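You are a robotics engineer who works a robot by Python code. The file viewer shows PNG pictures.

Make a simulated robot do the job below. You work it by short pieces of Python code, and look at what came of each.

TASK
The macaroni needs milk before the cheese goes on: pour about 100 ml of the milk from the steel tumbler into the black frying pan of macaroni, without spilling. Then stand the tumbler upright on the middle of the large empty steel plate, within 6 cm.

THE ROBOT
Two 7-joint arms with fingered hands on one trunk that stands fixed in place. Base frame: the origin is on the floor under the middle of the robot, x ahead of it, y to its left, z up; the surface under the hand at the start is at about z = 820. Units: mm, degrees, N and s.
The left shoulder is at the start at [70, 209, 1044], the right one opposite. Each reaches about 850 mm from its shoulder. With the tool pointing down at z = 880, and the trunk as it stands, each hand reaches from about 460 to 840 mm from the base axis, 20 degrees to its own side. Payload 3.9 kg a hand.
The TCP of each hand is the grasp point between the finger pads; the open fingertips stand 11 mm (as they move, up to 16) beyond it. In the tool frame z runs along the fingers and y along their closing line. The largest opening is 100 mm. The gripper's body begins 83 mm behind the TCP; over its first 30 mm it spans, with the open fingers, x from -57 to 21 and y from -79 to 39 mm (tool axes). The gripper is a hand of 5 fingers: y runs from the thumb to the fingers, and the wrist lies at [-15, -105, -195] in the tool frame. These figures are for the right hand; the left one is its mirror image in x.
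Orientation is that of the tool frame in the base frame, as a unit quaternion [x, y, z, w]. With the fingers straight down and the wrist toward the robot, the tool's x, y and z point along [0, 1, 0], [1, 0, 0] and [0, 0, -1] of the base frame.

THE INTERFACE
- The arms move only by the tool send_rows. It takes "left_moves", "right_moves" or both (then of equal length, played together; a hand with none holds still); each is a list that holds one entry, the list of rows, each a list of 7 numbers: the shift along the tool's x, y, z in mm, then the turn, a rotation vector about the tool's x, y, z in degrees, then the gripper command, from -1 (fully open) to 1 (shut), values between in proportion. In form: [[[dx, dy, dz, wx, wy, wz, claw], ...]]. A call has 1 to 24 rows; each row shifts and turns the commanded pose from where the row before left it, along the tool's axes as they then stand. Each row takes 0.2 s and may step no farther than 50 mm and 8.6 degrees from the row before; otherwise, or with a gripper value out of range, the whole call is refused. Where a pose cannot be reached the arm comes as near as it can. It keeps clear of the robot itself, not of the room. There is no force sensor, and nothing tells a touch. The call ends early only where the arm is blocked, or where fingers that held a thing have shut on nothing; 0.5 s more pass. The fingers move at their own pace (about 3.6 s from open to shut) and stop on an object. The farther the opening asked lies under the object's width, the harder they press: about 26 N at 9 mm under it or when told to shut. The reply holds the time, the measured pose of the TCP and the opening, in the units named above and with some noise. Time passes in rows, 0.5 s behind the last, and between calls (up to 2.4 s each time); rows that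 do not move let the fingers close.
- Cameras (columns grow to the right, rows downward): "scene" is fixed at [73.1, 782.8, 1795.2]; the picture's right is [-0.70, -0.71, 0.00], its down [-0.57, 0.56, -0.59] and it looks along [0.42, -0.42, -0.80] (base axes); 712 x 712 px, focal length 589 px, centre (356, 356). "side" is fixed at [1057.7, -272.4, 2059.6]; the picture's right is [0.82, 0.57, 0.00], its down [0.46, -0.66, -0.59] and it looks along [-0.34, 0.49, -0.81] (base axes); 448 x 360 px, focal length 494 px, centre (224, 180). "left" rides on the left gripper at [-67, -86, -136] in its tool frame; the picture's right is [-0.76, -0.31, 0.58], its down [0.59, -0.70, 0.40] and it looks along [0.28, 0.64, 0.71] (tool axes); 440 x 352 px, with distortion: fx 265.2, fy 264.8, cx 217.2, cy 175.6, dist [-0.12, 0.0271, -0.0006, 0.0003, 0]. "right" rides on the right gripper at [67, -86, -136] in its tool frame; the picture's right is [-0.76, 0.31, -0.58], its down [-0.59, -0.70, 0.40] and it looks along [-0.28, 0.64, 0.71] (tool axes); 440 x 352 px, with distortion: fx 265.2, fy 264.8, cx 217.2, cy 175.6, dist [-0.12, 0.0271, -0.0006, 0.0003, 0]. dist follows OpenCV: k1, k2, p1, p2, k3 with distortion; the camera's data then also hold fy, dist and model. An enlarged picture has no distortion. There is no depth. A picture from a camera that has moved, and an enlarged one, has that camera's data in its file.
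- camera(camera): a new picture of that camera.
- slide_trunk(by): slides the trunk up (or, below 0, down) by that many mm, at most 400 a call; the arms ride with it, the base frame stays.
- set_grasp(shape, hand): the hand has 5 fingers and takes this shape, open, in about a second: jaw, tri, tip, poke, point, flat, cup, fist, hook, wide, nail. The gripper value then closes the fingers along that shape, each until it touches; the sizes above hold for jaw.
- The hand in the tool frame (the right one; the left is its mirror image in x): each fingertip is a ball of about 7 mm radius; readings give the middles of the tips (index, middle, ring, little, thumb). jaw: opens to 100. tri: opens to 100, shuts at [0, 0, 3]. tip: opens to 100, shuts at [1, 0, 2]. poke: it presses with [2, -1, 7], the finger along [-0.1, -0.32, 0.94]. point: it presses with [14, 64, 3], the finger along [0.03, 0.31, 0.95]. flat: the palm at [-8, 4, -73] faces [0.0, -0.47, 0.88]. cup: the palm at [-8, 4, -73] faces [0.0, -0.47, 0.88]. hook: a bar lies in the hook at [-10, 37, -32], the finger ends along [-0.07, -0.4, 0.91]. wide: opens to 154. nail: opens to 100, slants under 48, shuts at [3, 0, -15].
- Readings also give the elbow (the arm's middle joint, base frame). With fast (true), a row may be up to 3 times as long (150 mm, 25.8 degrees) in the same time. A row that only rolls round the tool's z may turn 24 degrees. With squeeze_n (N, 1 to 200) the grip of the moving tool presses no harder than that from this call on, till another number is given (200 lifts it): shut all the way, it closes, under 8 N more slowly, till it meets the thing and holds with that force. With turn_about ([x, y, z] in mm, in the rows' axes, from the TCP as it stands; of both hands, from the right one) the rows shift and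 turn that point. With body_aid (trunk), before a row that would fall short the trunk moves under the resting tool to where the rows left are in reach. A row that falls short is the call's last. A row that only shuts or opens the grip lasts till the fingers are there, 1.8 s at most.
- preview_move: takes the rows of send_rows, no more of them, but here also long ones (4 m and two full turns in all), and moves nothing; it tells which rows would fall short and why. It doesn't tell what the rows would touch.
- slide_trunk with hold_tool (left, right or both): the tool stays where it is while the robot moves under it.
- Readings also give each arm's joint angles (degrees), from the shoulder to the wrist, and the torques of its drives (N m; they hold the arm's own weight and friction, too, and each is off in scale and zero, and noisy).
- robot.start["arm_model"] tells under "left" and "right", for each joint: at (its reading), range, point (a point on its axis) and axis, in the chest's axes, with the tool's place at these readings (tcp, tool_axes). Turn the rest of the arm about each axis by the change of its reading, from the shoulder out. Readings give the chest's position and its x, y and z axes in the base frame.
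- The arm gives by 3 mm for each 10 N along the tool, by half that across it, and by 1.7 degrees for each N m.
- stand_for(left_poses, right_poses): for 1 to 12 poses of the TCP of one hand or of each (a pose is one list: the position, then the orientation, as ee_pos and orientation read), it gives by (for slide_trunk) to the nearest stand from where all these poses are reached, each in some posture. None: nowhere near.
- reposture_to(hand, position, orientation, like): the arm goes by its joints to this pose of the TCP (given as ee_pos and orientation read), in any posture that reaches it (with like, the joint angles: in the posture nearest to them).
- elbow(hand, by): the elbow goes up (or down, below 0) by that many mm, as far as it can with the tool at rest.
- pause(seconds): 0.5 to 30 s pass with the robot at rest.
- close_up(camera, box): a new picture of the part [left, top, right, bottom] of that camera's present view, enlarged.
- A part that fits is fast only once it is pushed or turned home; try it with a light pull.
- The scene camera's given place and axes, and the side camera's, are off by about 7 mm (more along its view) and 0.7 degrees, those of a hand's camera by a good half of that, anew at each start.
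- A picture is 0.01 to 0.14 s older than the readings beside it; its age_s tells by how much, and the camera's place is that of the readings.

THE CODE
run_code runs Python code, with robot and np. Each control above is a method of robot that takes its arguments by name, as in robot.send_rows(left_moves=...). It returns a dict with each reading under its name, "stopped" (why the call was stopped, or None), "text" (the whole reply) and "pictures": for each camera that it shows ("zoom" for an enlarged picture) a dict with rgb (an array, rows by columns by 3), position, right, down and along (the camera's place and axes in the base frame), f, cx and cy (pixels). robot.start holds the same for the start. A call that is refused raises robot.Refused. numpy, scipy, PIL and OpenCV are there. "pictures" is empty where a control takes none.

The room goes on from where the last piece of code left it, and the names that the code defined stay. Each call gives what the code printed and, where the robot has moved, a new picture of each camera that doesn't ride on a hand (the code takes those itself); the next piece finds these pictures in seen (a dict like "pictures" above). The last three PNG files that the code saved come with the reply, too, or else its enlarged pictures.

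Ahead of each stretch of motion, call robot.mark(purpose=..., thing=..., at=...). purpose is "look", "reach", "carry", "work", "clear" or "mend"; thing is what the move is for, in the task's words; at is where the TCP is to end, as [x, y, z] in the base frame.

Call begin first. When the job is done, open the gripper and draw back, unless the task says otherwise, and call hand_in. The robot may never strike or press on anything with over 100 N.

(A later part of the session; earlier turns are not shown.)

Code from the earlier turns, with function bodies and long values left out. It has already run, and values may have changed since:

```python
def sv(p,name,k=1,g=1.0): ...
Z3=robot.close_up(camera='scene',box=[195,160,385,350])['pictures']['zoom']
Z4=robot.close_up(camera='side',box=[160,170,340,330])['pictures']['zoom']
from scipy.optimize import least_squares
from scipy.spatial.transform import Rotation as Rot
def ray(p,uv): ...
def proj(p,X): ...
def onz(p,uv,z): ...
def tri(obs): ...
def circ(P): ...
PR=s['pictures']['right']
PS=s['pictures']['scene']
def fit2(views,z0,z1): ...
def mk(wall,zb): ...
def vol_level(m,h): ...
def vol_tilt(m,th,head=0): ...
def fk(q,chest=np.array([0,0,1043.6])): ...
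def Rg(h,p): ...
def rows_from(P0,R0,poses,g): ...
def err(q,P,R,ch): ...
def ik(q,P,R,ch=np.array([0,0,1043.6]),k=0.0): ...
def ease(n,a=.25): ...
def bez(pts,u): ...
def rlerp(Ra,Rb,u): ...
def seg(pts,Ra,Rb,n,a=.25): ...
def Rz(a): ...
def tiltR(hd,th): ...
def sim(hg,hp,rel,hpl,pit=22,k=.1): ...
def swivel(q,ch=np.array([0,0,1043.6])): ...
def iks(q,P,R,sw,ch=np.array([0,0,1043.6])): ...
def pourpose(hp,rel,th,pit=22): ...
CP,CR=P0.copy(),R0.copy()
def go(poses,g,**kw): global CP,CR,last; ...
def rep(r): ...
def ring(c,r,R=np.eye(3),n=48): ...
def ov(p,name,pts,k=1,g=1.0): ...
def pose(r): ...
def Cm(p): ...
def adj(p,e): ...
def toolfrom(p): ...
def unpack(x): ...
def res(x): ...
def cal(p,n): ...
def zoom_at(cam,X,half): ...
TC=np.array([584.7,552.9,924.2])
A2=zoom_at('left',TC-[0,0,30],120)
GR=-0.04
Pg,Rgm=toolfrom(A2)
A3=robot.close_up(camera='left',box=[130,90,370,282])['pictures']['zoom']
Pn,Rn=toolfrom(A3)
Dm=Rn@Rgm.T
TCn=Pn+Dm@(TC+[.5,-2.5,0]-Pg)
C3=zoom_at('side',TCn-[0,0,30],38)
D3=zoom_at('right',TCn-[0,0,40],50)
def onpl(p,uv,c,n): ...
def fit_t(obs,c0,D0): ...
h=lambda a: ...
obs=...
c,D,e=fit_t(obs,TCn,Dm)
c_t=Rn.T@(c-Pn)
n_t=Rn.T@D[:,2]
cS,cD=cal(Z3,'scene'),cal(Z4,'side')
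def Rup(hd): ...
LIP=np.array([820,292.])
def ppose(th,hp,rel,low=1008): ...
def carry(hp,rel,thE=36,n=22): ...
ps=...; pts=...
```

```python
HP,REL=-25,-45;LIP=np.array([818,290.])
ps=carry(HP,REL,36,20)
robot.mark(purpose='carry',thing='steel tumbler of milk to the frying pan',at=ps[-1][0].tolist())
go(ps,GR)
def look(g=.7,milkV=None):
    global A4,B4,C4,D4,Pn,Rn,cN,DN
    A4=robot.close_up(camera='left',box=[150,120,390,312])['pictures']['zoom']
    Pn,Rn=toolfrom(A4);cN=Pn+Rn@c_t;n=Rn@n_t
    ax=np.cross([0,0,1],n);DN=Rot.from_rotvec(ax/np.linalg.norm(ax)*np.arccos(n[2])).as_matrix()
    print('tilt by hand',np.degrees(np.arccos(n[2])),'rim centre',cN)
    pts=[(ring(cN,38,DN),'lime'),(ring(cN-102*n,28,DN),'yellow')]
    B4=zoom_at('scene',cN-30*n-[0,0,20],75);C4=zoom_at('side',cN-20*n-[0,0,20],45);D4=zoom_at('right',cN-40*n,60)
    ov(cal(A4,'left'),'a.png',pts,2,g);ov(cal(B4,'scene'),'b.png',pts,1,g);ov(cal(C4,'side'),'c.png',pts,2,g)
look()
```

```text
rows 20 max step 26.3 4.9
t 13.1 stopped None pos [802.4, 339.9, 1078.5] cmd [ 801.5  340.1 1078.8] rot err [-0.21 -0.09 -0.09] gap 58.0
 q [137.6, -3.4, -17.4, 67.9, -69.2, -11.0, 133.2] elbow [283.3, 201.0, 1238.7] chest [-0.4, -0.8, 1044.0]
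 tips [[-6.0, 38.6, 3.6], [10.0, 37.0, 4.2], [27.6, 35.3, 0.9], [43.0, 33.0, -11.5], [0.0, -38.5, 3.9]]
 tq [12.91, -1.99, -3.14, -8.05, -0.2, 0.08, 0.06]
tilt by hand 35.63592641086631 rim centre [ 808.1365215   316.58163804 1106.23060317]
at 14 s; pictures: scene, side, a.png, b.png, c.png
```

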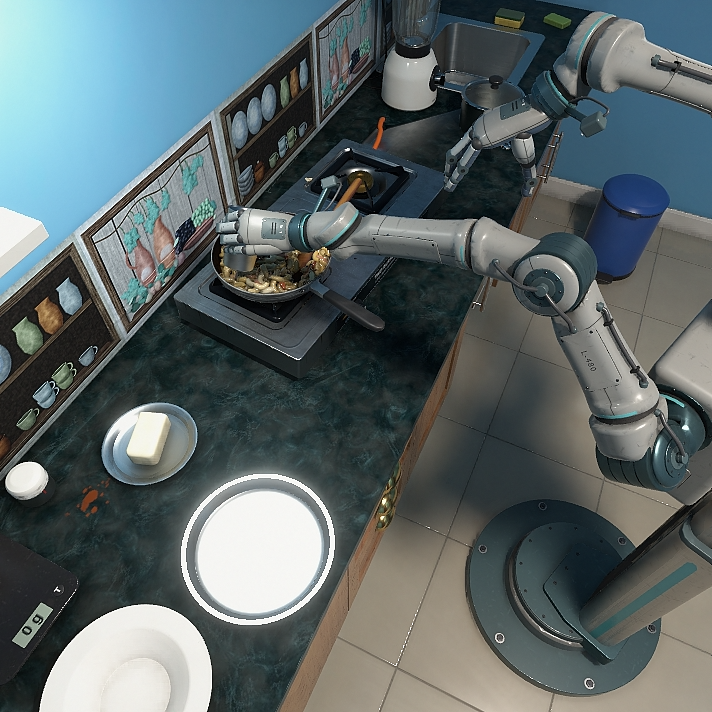

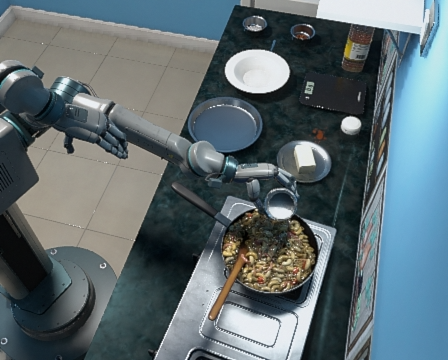

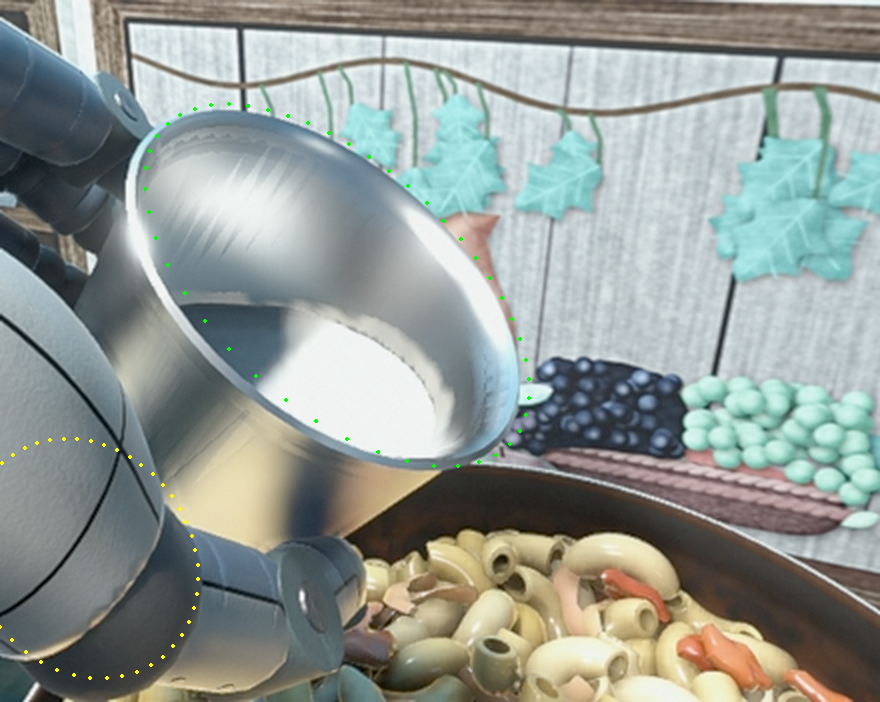

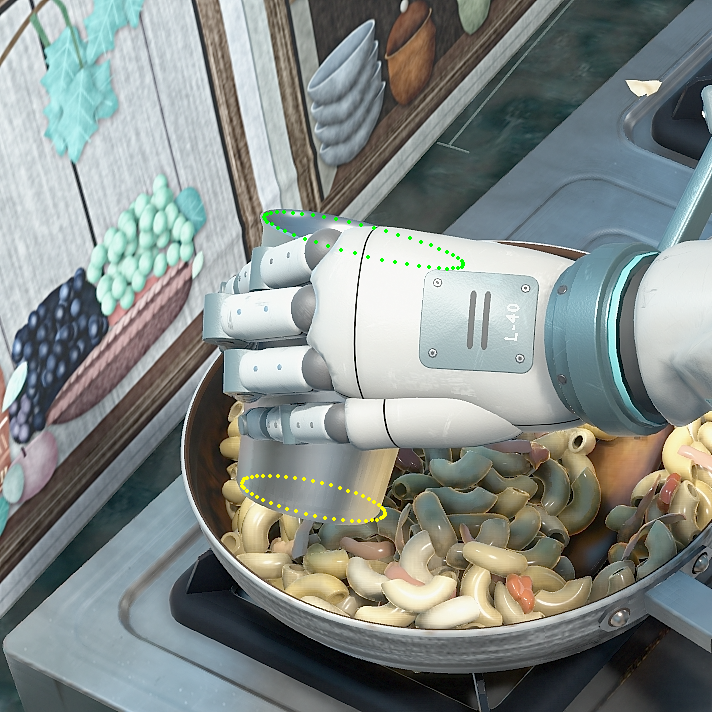

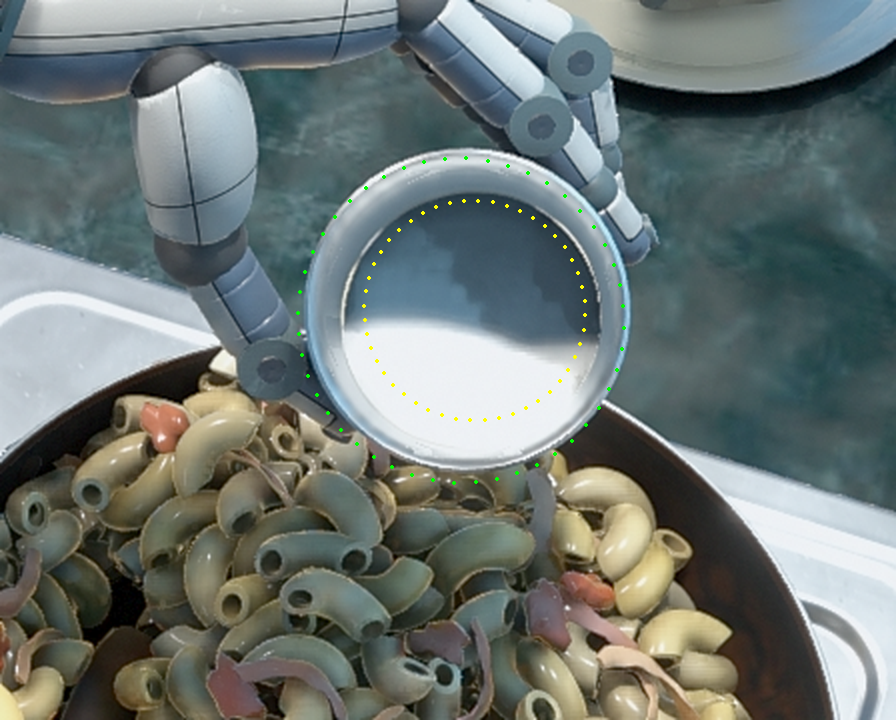

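```python
pts=[(ring(cN,38,DN),'lime'),(ring(cN-102*DN[:,2],28,DN),'yellow')]
ov(cal(D4,'right'),'a.png',pts,2,.7)
A5=robot.close_up(camera='left',box=[172,138,304,252])['pictures']['zoom'];sv(A5,'b.png',2.5,1)
B5=zoom_at('scene',cN-50*DN[:,2],40);sv(B5,'c.png',1,.9)
print(toolfrom(A5)[0],Pn)
```

```text
[ 802.05689707  337.72438333 1077.93923691] [ 802.17873002  337.64476144 1077.8729947 ]
at 17 s; pictures: a.png, b.png, c.png
```

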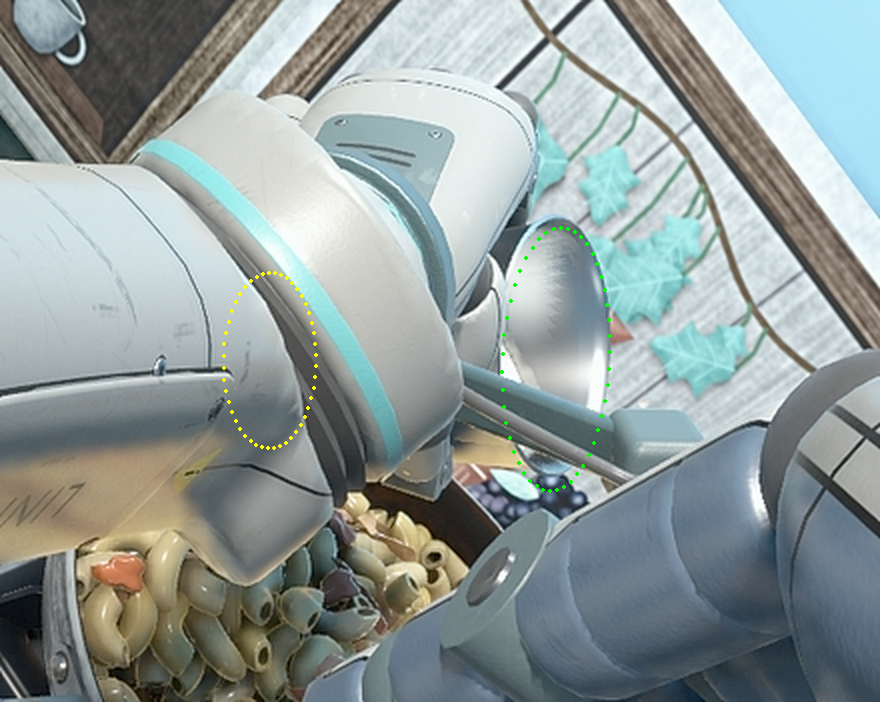

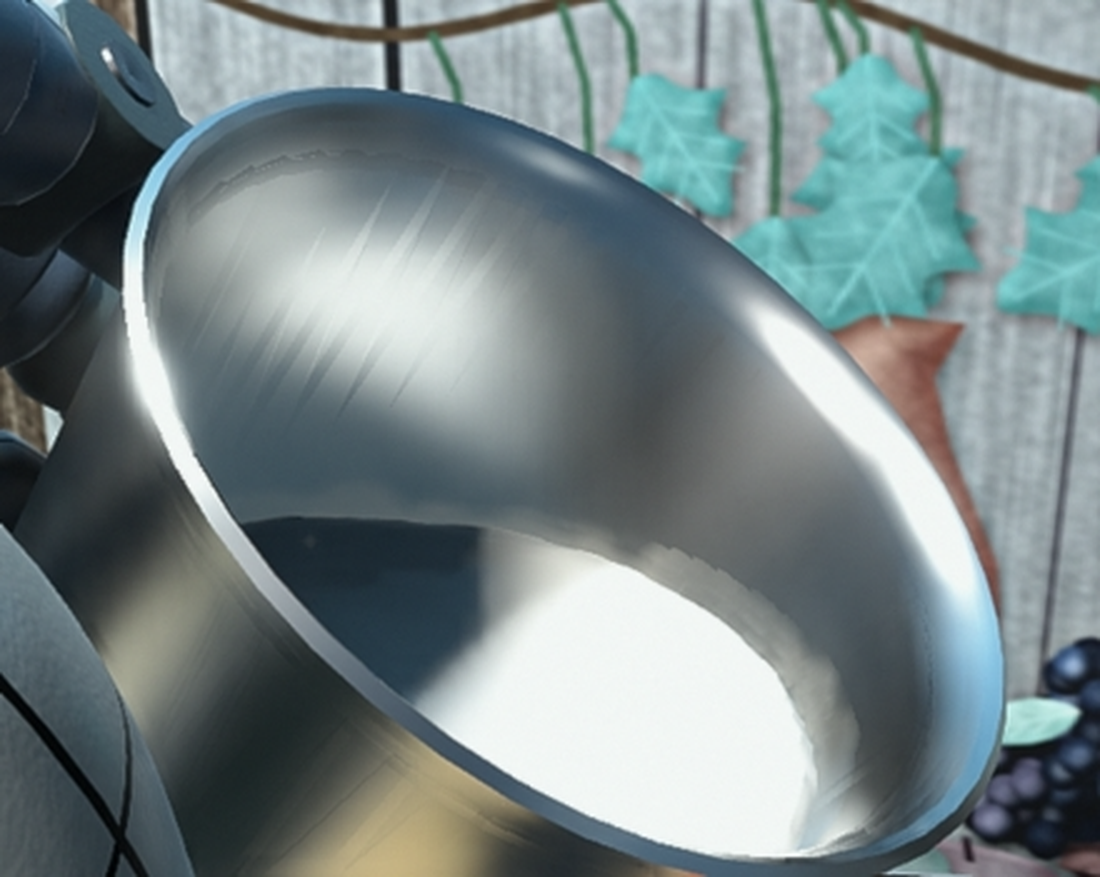

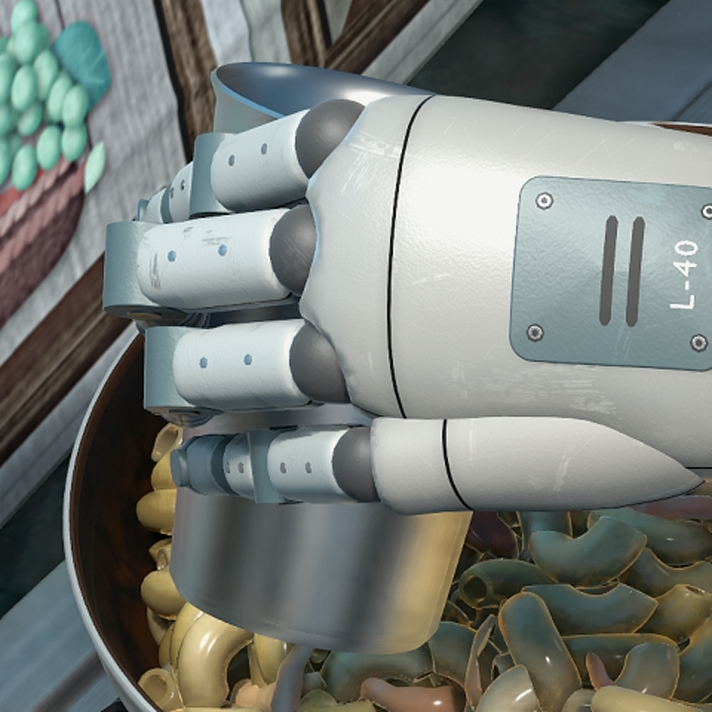

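```python
from scipy.spatial import cKDTree
def dist_curve(p,uv,X):
    Q=proj(p,X);A_=Q;B_=np.roll(Q,-1,0);out=[]
    for u in uv:
        t=np.clip(((u-A_)*(B_-A_)).sum(1)/((B_-A_)**2).sum(1),0,1);dd=u-(A_+t[:,None]*(B_-A_));i=np.argmin((dd**2).sum(1))
        e=(B_-A_)[i];out.append((e[0]*dd[i][1]-e[1]*dd[i][0])/np.linalg.norm(e))
    return np.array(out)*((X.mean(0)-p['position'])@p['along'])/p['f']
def fit_t(obs,c0,D0):
    cams=sorted({o[0] for o in obs})
    def f(x):
        D=D0@Rot.from_rotvec(np.radians([x[3],x[4],0])).as_matrix();n=D[:,2];r=[]
        for i,cam in enumerate(cams): r+=list(x[5+3*i:8+3*i]/(.01 if cam=='left' else 2.5))
        for cam,p,uv,kind in obs:
            c=x[:3]+x[5+3*cams.index(cam):8+3*cams.index(cam)];q=cal(p,cam)
            if kind=='sil':
                for d in ray(q,uv):
                    t0=(c-q['position'])@d;X=q['position']+np.arange(t0-120,t0+120,.5)[:,None]*d-c;hh=X@n+102
                    r.append(np.min(np.linalg.norm(np.cross(X,n),axis=1)-(28.0+.082*hh))/.5)
                continue
            cc,rr=(c,38) if kind=='rim' else (c-102*n,27.95)
            r+=list(dist_curve(q,uv,ring(cc,rr,D,180))/.5)
        return np.array(r)
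    so=least_squares(f,np.r_[c0,0,0,np.zeros(3*len(cams))],x_scale=1,diff_step=None);x=so.x
    return x[:3],D0@Rot.from_rotvec(np.radians([x[3],x[4],0])).as_matrix(),np.std(so.fun),{cam:x[5+3*i:8+3*i] for i,cam in enumerate(cams)}
M=mk(2.1,3)
def rin(hh): return 26.0+.082*hh
def level(cam,p,uv,c,n):
    q=cal(p,cam);zs=[]
    for d in ray(q,uv):
        t0=(c-q['position'])@d;X=q['position']+np.arange(t0-60,t0+150,.05)[:,None]*d;hh=(X-c)@n+102.5
        ins=(np.linalg.norm(np.cross(X-c,n),axis=1)<rin(hh))&(hh>3)&(hh<103)
        zs.append(X[np.where(ins)[0][-1],2] if ins.any() else np.nan)
    return np.array(zs)
def vol_at(zl,c,n,m=M):
    zz,r=m;st=np.hypot(*n[:2]);u=np.clip((c[2]+(zz-102.5)*n[2]-zl)/st/r,-1,1)
    return (r*r*(np.arccos(u)-u*np.sqrt(1-u*u))*.25).sum()/1000
c,D,e,off=fit_t(obs,TCn,Dm);print('lifted',np.degrees(D[:2,2]),e)
o5=[('left',A5,np.array([(123,285),(135,200),(185,135),(260,98),(350,86),(460,101),(600,158),(735,245),(850,355),(940,480),(995,610),(1005,700),(985,790),(935,850),(690,872),(550,820),(430,750),(320,660),(230,555),(165,445),(135,370)])/2.5,'rim'),
('left',A5,np.array([(105,320),(45,455)])/2.5,'sil'),('left',A4,h([(430,478),(350,533)]),'sil'),
('side',C4,h([(306,310),(330,228),(390,167),(465,149),(545,168),(605,225),(630,310),(608,392),(545,452),(470,471),(390,452),(328,390)]),'rim'),
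('scene',B5,np.array([(172,580),(210,615),(280,640),(350,653),(410,650)]),'base'),('scene',B5,np.array([(211,75),(240,62),(300,65),(380,80)]),'rim'),
('scene',B5,np.array([(215,120),(177,500),(171,555),(470,525),(440,625)]),'sil')]
for oo in (o5[:3],o5):
    c,D,e,off=fit_t(oo,cN,DN);n=D[:,2];print(c,'tilt',np.degrees(np.arccos(n[2])),'dir',np.degrees(np.arctan2(n[1],n[0])),e,off)
    zl=level('left',A5,np.array([(245,523),(300,516),(400,518),(490,527),(580,548),(660,582),(730,628),(785,690),(812,750),(810,800)])/2.5,c,n);print(zl.round(1),vol_at(np.nanmean(zl),c,n))
print(Rn.T@(c-Pn),Rn.T@n,c_t,n_t)
```

```text
lifted [ 0.60111569 -1.41153557] 0.5268067442132213
[ 805.91188802  318.58410374 1106.28706865] tilt 33.57393221813599 dir -73.326276167761 0.3021519100586543 {'left': array([-1.29042828e-10, -1.08022673e-09, -1.43052239e-09])}
[1076.  1076.1 1075.6 1075.6 1075.5 1075.1 1074.6 1074.  1073.7 1073. ] 163.22453902295481
[ 806.01673668  318.73817491 1106.26891545] tilt 33.101496378766235 dir -73.44098991295796 0.5470180460115508 {'left': array([-2.02239837e-06, -5.92069724e-05, -4.31078998e-05]), 'scene': array([-1.51346297,  1.83301644,  3.53155564]), 'side': array([ 1.6396361 ,  1.86752532, -0.8373076 ])}
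[1076.1 1076.1 1075.5 1075.5 1075.4 1075.  1074.5 1073.9 1073.6 1072.9] 163.50925484065584
[-30.81287754  -2.33368386 -14.95453515] [-0.91023069 -0.02184176 -0.41352513] [-33.15896376  -3.08613751 -13.20088188] [-0.93142148 -0.03038059 -0.3626721 ]
at 17 s; pictures: none, as the robot has not moved
```

```python
A6=robot.close_up(camera='left',box=[172,138,304,252])['pictures']['zoom']
pts=[(ring(c,38,D),'lime')]
ov(cal(A6,'left'),'a.png',pts,2.5,1)
ov(cal(A4,'left'),'b.png',pts,2,1)
```

```text
at 19 s; pictures: a.png, b.png
```

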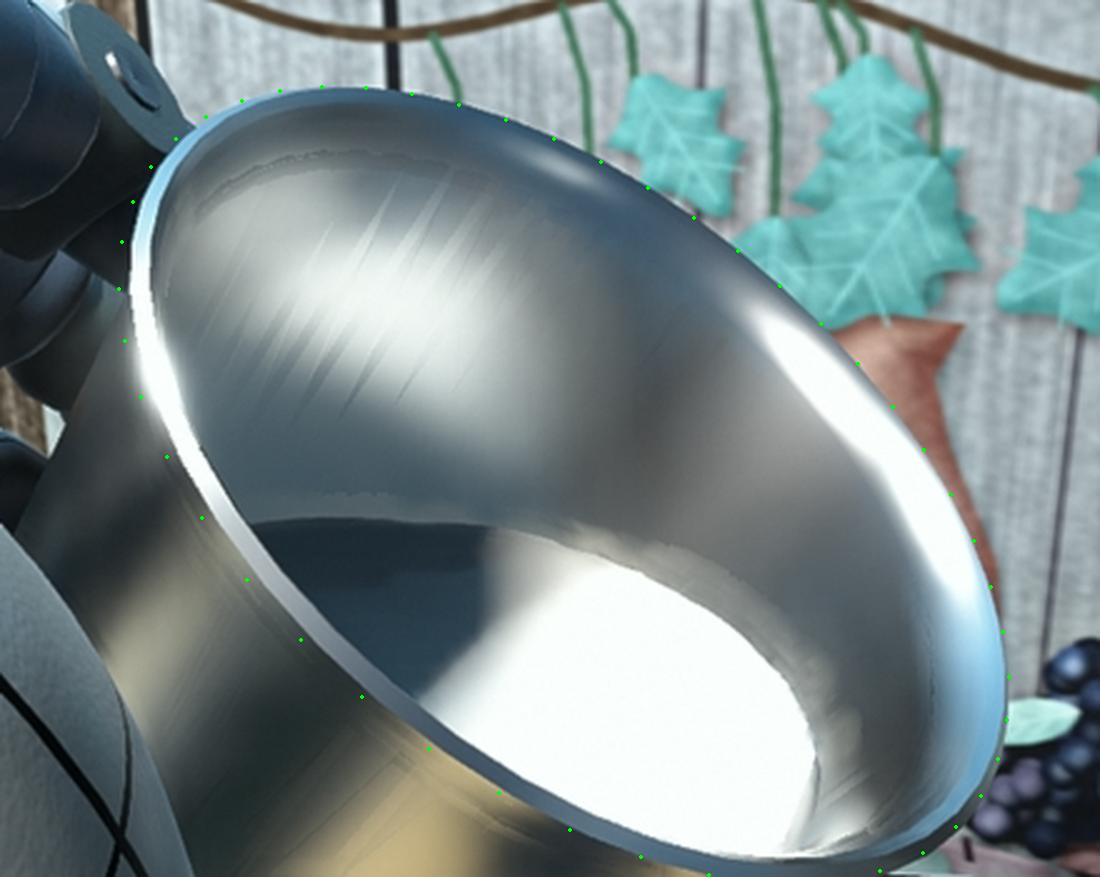

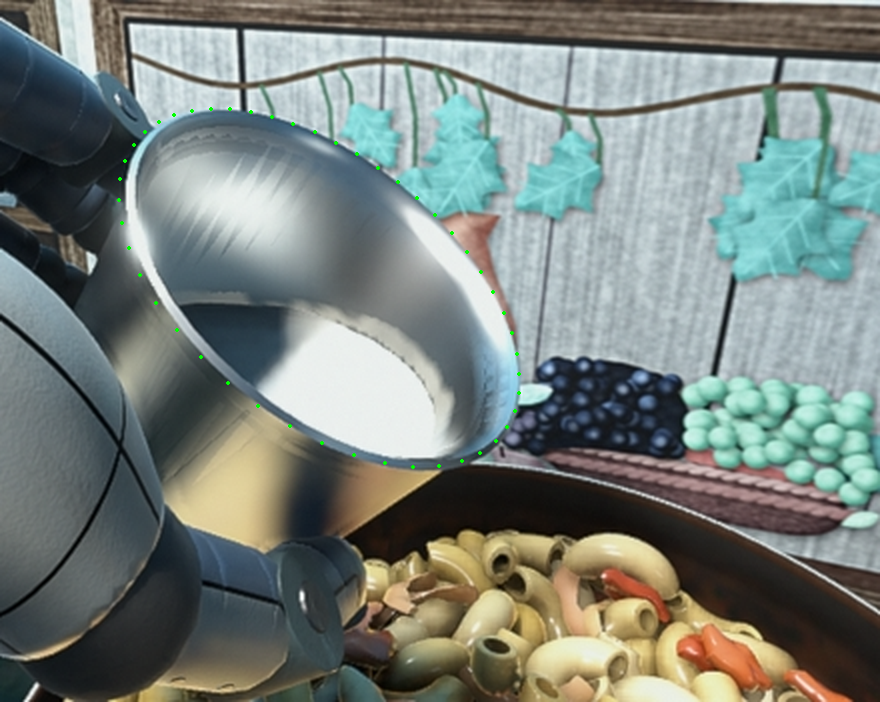

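```python
ser=[robot.close_up(camera='left',box=[172,138,304,252])['pictures']['zoom'] for i in range(8)]
from scipy.ndimage import map_coordinates,gaussian_filter1d
for p in [A5,A6]+ser:
    g=p['rgb'].mean(2);o=[]
    for v in (100,200,230):
        row=gaussian_filter1d(g[v-1:v+2].mean(0),1.2);lo={100:40,200:65,230:85}[v];i=lo+np.argmax(row[lo:lo+30]);o.append(round(i+.5*(row[i-1]-row[i+1])/(row[i-1]-2*row[i]+row[i+1]),1))
    col=gaussian_filter1d(g[:,279:282].mean(1),1,order=1);o.append(220+np.argmax(col[220:270]))
    print(o,p['position'],p['age_s'])
sv(ser[-1],'a.png',2)
```

```text
[np.float64(53.2), np.float64(81.4), np.float64(102.2), np.int64(243)] [ 697.9  241.7 1179.5] 0.091
[np.float64(56.2), np.float64(85.0), np.float64(105.6), np.int64(242)] [ 697.9  241.6 1179.5] 0.092
[np.float64(55.3), np.float64(82.4), np.float64(102.7), np.int64(244)] [ 697.9  241.6 1179.5] 0.084
[np.float64(53.3), np.float64(80.5), np.float64(100.9), np.int64(245)] [ 697.9  241.6 1179.5] 0.074
[np.float64(52.6), np.float64(80.2), np.float64(100.7), np.int64(244)] [ 697.9  241.6 1179.5] 0.084
[np.float64(52.6), np.float64(80.2), np.float64(100.6), np.int64(244)] [ 697.9  241.6 1179.5] 0.098
[np.float64(52.6), np.float64(80.2), np.float64(100.5), np.int64(244)] [ 697.9  241.7 1179.5] 0.089
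[np.float64(52.5), np.float64(80.2), np.float64(100.5), np.int64(244)] [ 697.9  241.7 1179.5] 0.082
[np.float64(52.6), np.float64(80.2), np.float64(100.3), np.int64(245)] [ 697.9  241.7 1179.5] 0.073
[np.float64(52.6), np.float64(80.2), np.float64(100.3), np.int64(245)] [ 697.9  241.7 1179.5] 0.073
at 22 s; pictures: a.png
```

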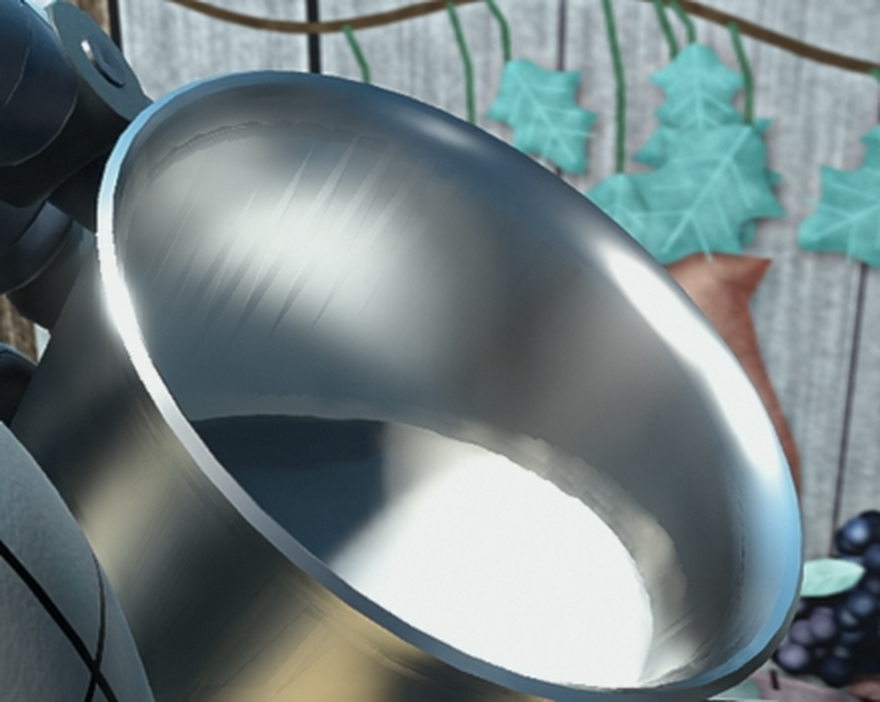

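```python
c_t=Rn.T@(c-Pn);n_t=Rn.T@n
LIP=np.array([820,274.])
ths=[34,36.5,39.5,42.3,44.5]+list(np.linspace(46,64,16))+[64.6,65,65]
Ps,Rs=ppose(33.3,HP,REL);dP=CP-Ps;dR=Rot.from_matrix(CR@Rs.T).as_rotvec();print(dP,np.degrees(dR))
ps=[]
for i,th in enumerate(ths):
    w=min(1,(i+1)/6);w=1-w*w*(3-2*w);P,R=ppose(th,HP,REL);ps.append((P+w*dP,Rot.from_rotvec(w*dR).as_matrix()@R))
print(robot.preview_move(left_moves=[rows_from(CP,CR,ps,GR)])['text'])
robot.mark(purpose='work',thing='pour about 100 ml of milk into the frying pan of macaroni',at=ps[-1][0].tolist())
go(ps,GR)
look()
```

```text
[-2.72121224 17.59972259 -1.48867254] [ 0.65392067 -1.44065074 -1.03567862]
every row is in reach
left fingertips at the last pose, as now bent (base frame): [[833.0, 335.0, 1087.0], [823.0, 348.0, 1082.0], [810.0, 358.0, 1081.0], [792.0, 366.0, 1088.0], [787.0, 298.0, 1036.0]]
rows 24 max step 4.3 3.0
t 27.6 stopped None pos [806.4, 318.1, 1064.4] cmd [ 805.4  319.1 1062.5] rot err [ 0.05 -0.01 -0.39] gap 57.2
 q [132.5, -9.4, -15.1, 62.1, -68.6, -30.2, 117.1] elbow [302.2, 172.1, 1215.5] chest [-0.6, -0.8, 1044.0]
 tips [[-6.0, 38.6, 3.6], [10.0, 37.0, 4.2], [27.6, 35.3, 0.9], [43.0, 33.0, -11.5], [0.0, -38.5, 3.9]]
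 tq [13.63, -0.04, -3.22, -7.56, -0.52, -0.46, 0.05]
tilt by hand 64.9094523628168 rim centre [ 813.0776874   285.8851912  1078.88200065]
at 28 s; pictures: scene, side, a.png, b.png, c.png
```

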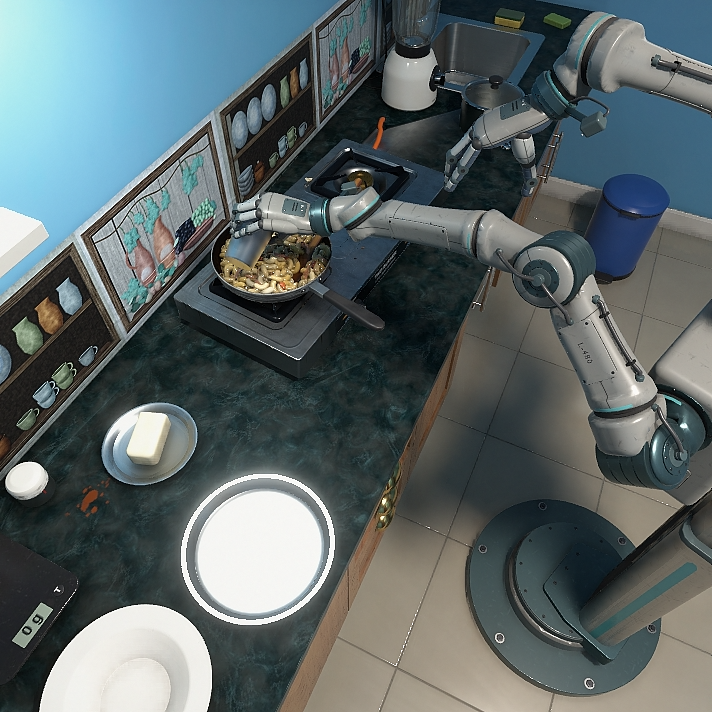

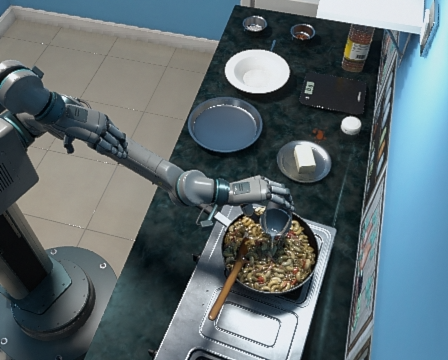

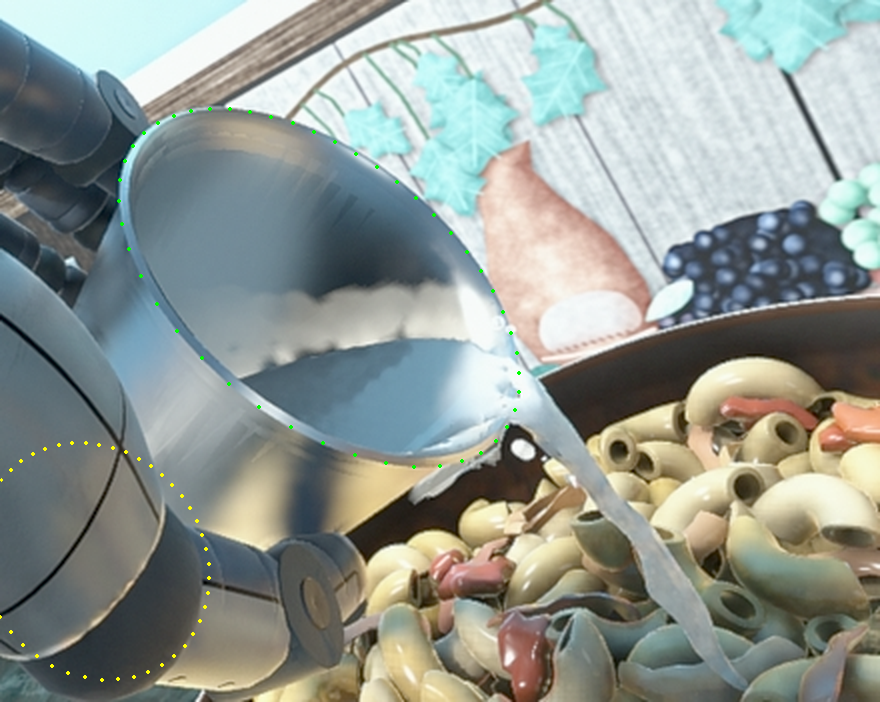

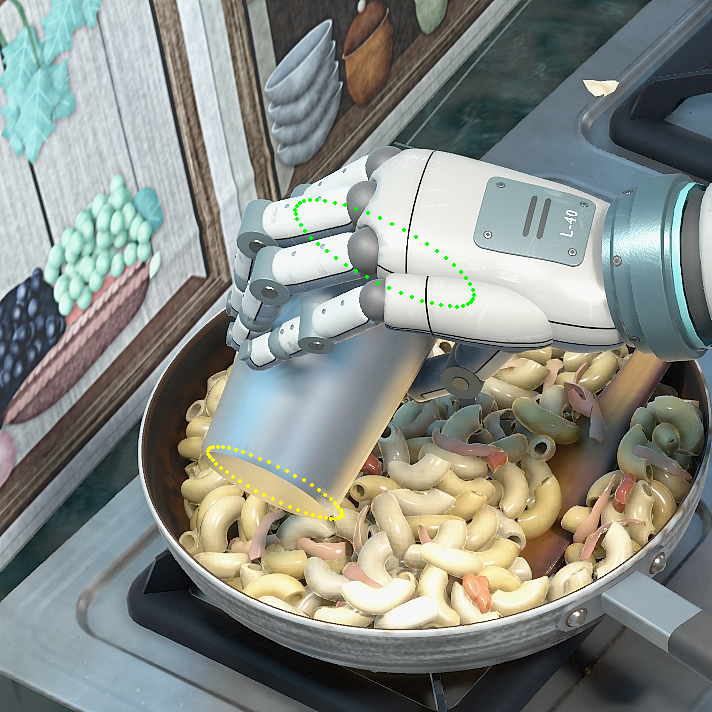

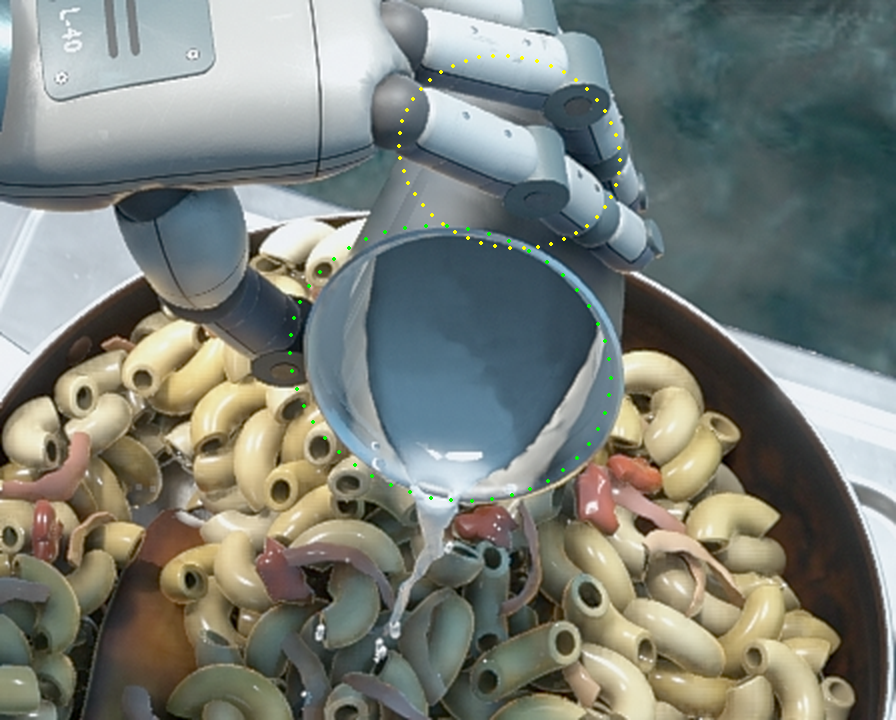

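```python
A4b,C4b,cNb,DNb=A4,C4,cN,DN
zl=level('left',A4,h([(245,378),(290,360),(340,346),(400,339),(450,339)]),cN,DN[:,2]);print('at 28s',zl.round(1),vol_at(np.nanmean(zl),cN,DN[:,2]),'lip z',cN[2]-36*np.hypot(*DN[:2,2]))
look()
A7=robot.close_up(camera='left',box=[172,142,322,262])['pictures']['zoom']
ov(cal(A7,'left'),'a.png',[(ring(cN,38,DN),'lime')],2.5,.8)
```

```text
at 28s [1050.6 1051.1 1050.9 1049.9 1049.2] 94.15934629823018 lip z 1046.2790049687114
tilt by hand 64.88946554793584 rim centre [ 812.96702321  285.98221838 1078.85262974]
at 32 s; pictures: b.png, c.png, a.png
```

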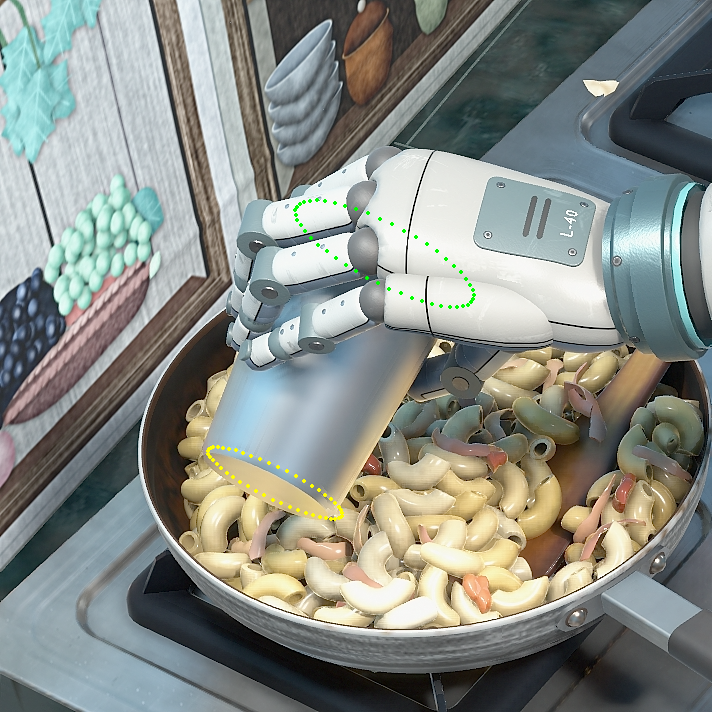

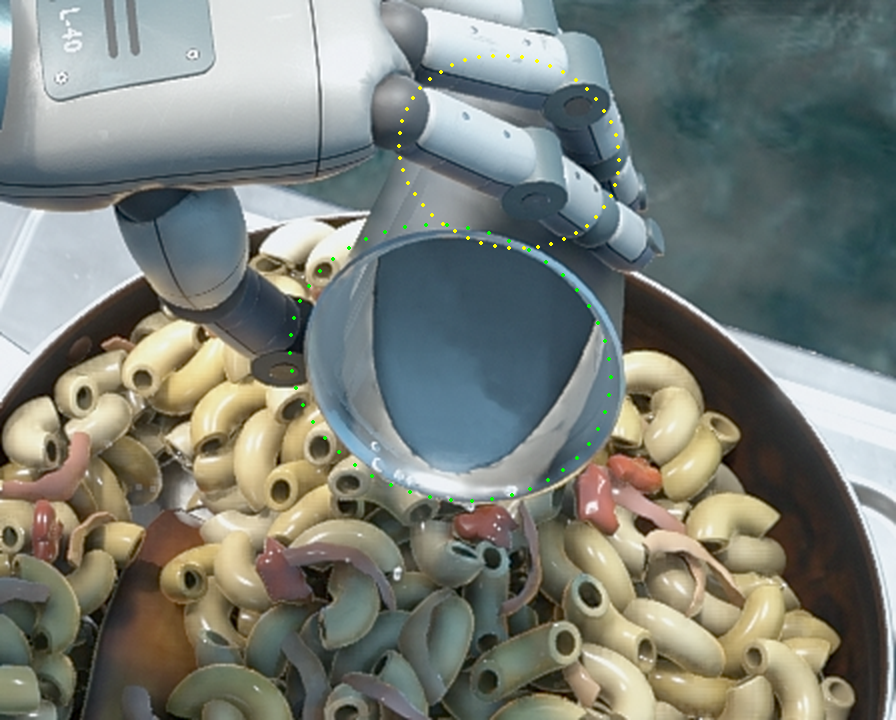

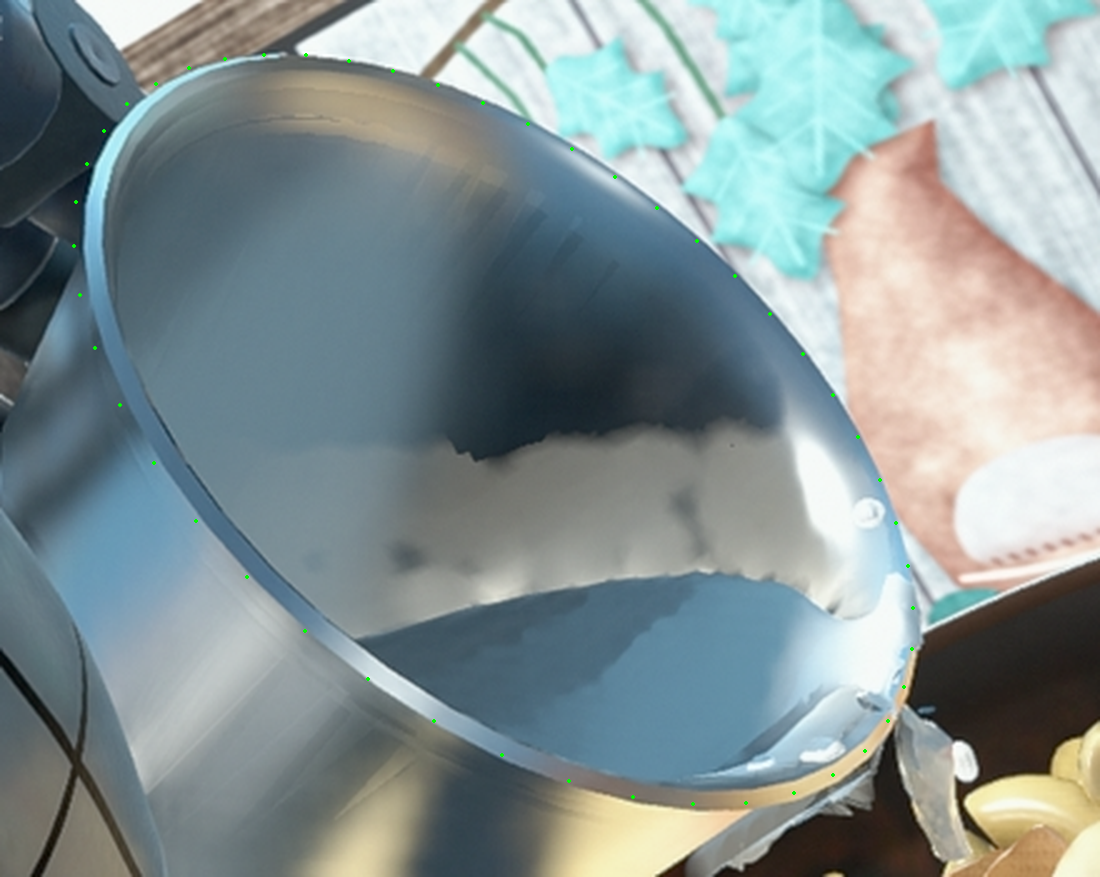

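```python
o7=[('left',A7,np.array([(84,235),(100,150),(150,90),(220,60),(295,54),(420,76),(550,131),(690,231),(790,333),(865,440),(910,550),(921,635),(900,715),(860,768),(790,800),(720,809),(630,797),(520,762),(420,706),(300,610),(200,497),(135,395),(95,305)])/2.5,'rim'),
('left',A7,np.array([(75,268),(15,400),(720,835),(665,872)])/2.5,'sil'),
('side',C4,h([(304,345),(325,283),(385,240),(455,228),(540,251),(600,305),(625,380),(605,450),(550,492),(475,505),(390,482),(330,425)]),'rim'),
('scene',B4,np.array([(232,375),(206,445),(420,365),(345,495)]),'sil')]
for oo in (o7[:2],o7):
    c,D,e,off=fit_t(oo,cN,DN);n=D[:,2];print(c,'tilt',np.degrees(np.arccos(n[2])),'dir',np.degrees(np.arctan2(n[1],n[0])),e,off)
    zl=level('left',A7,np.array([(365,637),(420,622),(480,605),(550,590),(620,579),(700,572),(770,581)])/2.5,c,n);print(zl.round(1),vol_at(np.nanmean(zl),c,n))
cs=c+off['side']
zl=level('side',C4,h([(377,265),(373,320),(377,380),(392,430),(594,325),(575,365),(548,410),(510,450)]),cs,n)-off['side'][2];print(zl.round(1),vol_at(np.nanmean(zl),c,n),'lip',c[2]-36*np.hypot(*n[:2]))
A8=robot.close_up(camera='left',box=[172,142,322,262])['pictures']['zoom'];sv(A8,'a.png',2.5,.8)
A9=robot.camera(camera='left')['pictures']['left'];sv(A9,'b.png',2,.8)
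```

```text
[ 813.22384395  285.22466938 1078.45335449] tilt 65.56597167662305 dir -69.83564435134855 0.2859865968939149 {'left': array([ 3.44489327e-10, -2.60640411e-11,  1.62902647e-10])}
[1047.8 1047.6 1047.6 1047.4 1047.2 1047.  1046.5] 77.08096671910803
[ 813.32385208  285.35065069 1078.44556766] tilt 65.22552350191782 dir -69.9428282650262 0.5952150180622459 {'left': array([-1.05548349e-04,  1.22669904e-05, -6.51377623e-05]), 'scene': array([ 3.25821187, -1.85350792,  2.45458747]), 'side': array([3.33855233, 1.08689331, 1.61639413])}
[1047.7 1047.4 1047.4 1047.3 1047.1 1046.9 1046.4] 77.9298825917895
[1045.6 1045.5 1045.8 1045.9 1044.9 1044.4 1044.7 1044.8] 67.7798210405115 lip 1045.7588549708082
at 35 s; pictures: a.png, b.png
```

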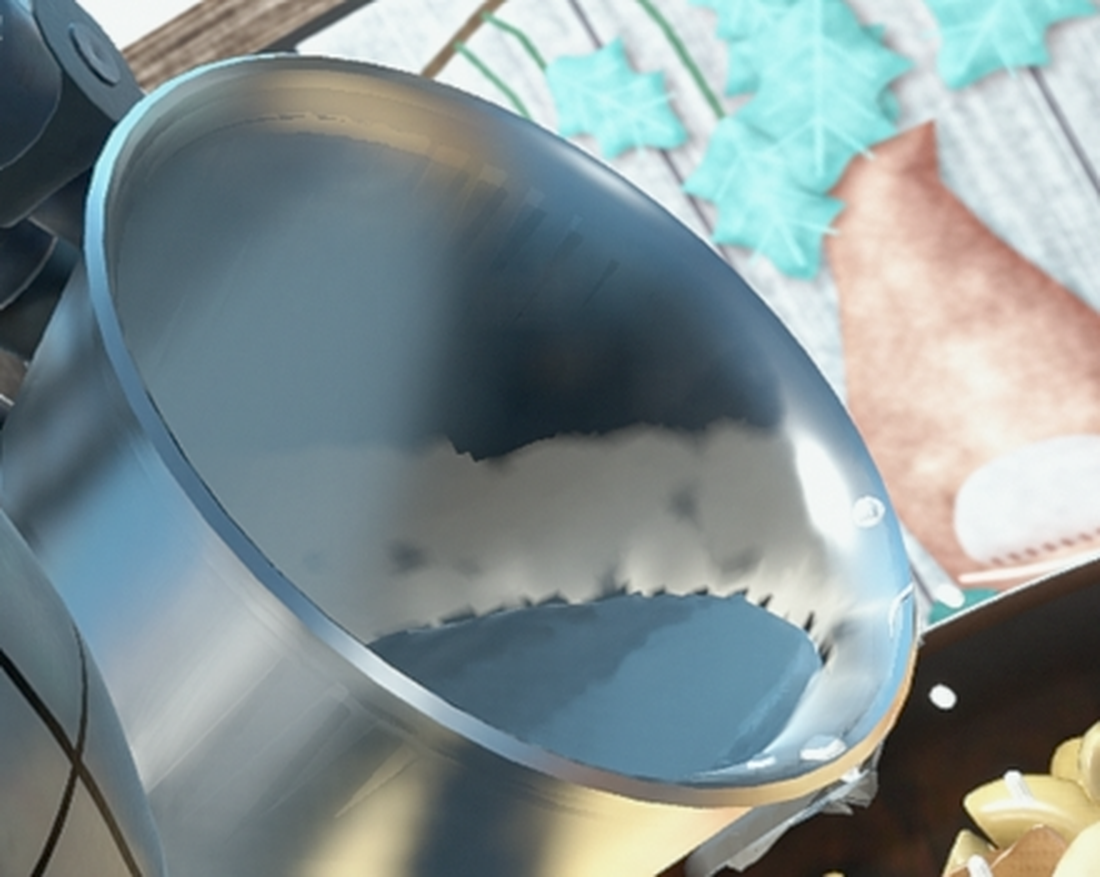

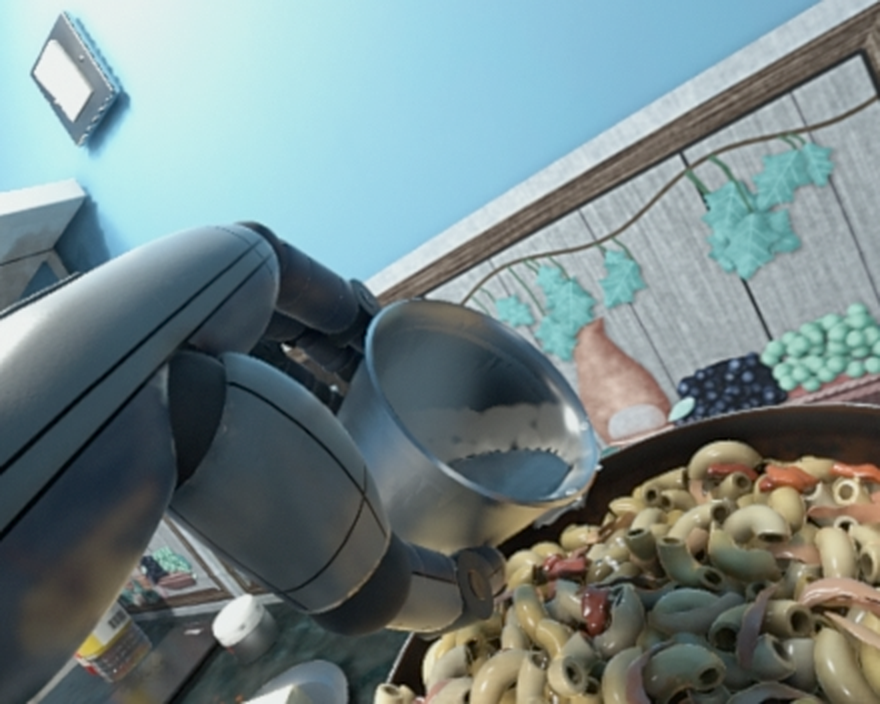

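```python
ps=[ppose(65*(1-u),HP,REL,1008+8*u) for u in ease(16,.35)]
print(robot.preview_move(left_moves=[rows_from(CP,CR,ps,GR)])['text'])
robot.mark(purpose='work',thing='end the pour: turn the steel tumbler upright over the pan',at=ps[-1][0].tolist())
go(ps,GR)
look()
```

```text
every row is in reach
left fingertips at the last pose, as now bent (base frame): [[831.0, 342.0, 1088.0], [824.0, 343.0, 1072.0], [815.0, 345.0, 1059.0], [797.0, 351.0, 1050.0], [796.0, 273.0, 1084.0]]
rows 16 max step 4.2 5.7
t 41.4 stopped None pos [809.1, 309.7, 1084.0] cmd [ 808.5  310.8 1083.7] rot err [-0.   -0.04  0.  ] gap 58.2
 q [138.8, -0.2, -14.8, 70.1, -53.2, 0.5, 139.0] elbow [282.1, 212.4, 1242.5] chest [0.7, -0.2, 1043.3]
 tips [[-6.0, 38.6, 3.6], [11.3, 38.2, 3.5], [28.1, 35.4, 1.0], [43.0, 33.0, -11.5], [0.0, -38.5, 3.9]]
 tq [13.23, -2.15, -2.12, -7.71, 0.06, 0.57, 0.01]
tilt by hand 0.2843010454086627 rim centre [ 806.7951712   305.75331205 1118.60560162]
at 41 s; pictures: scene, side, a.png, b.png, c.png
```

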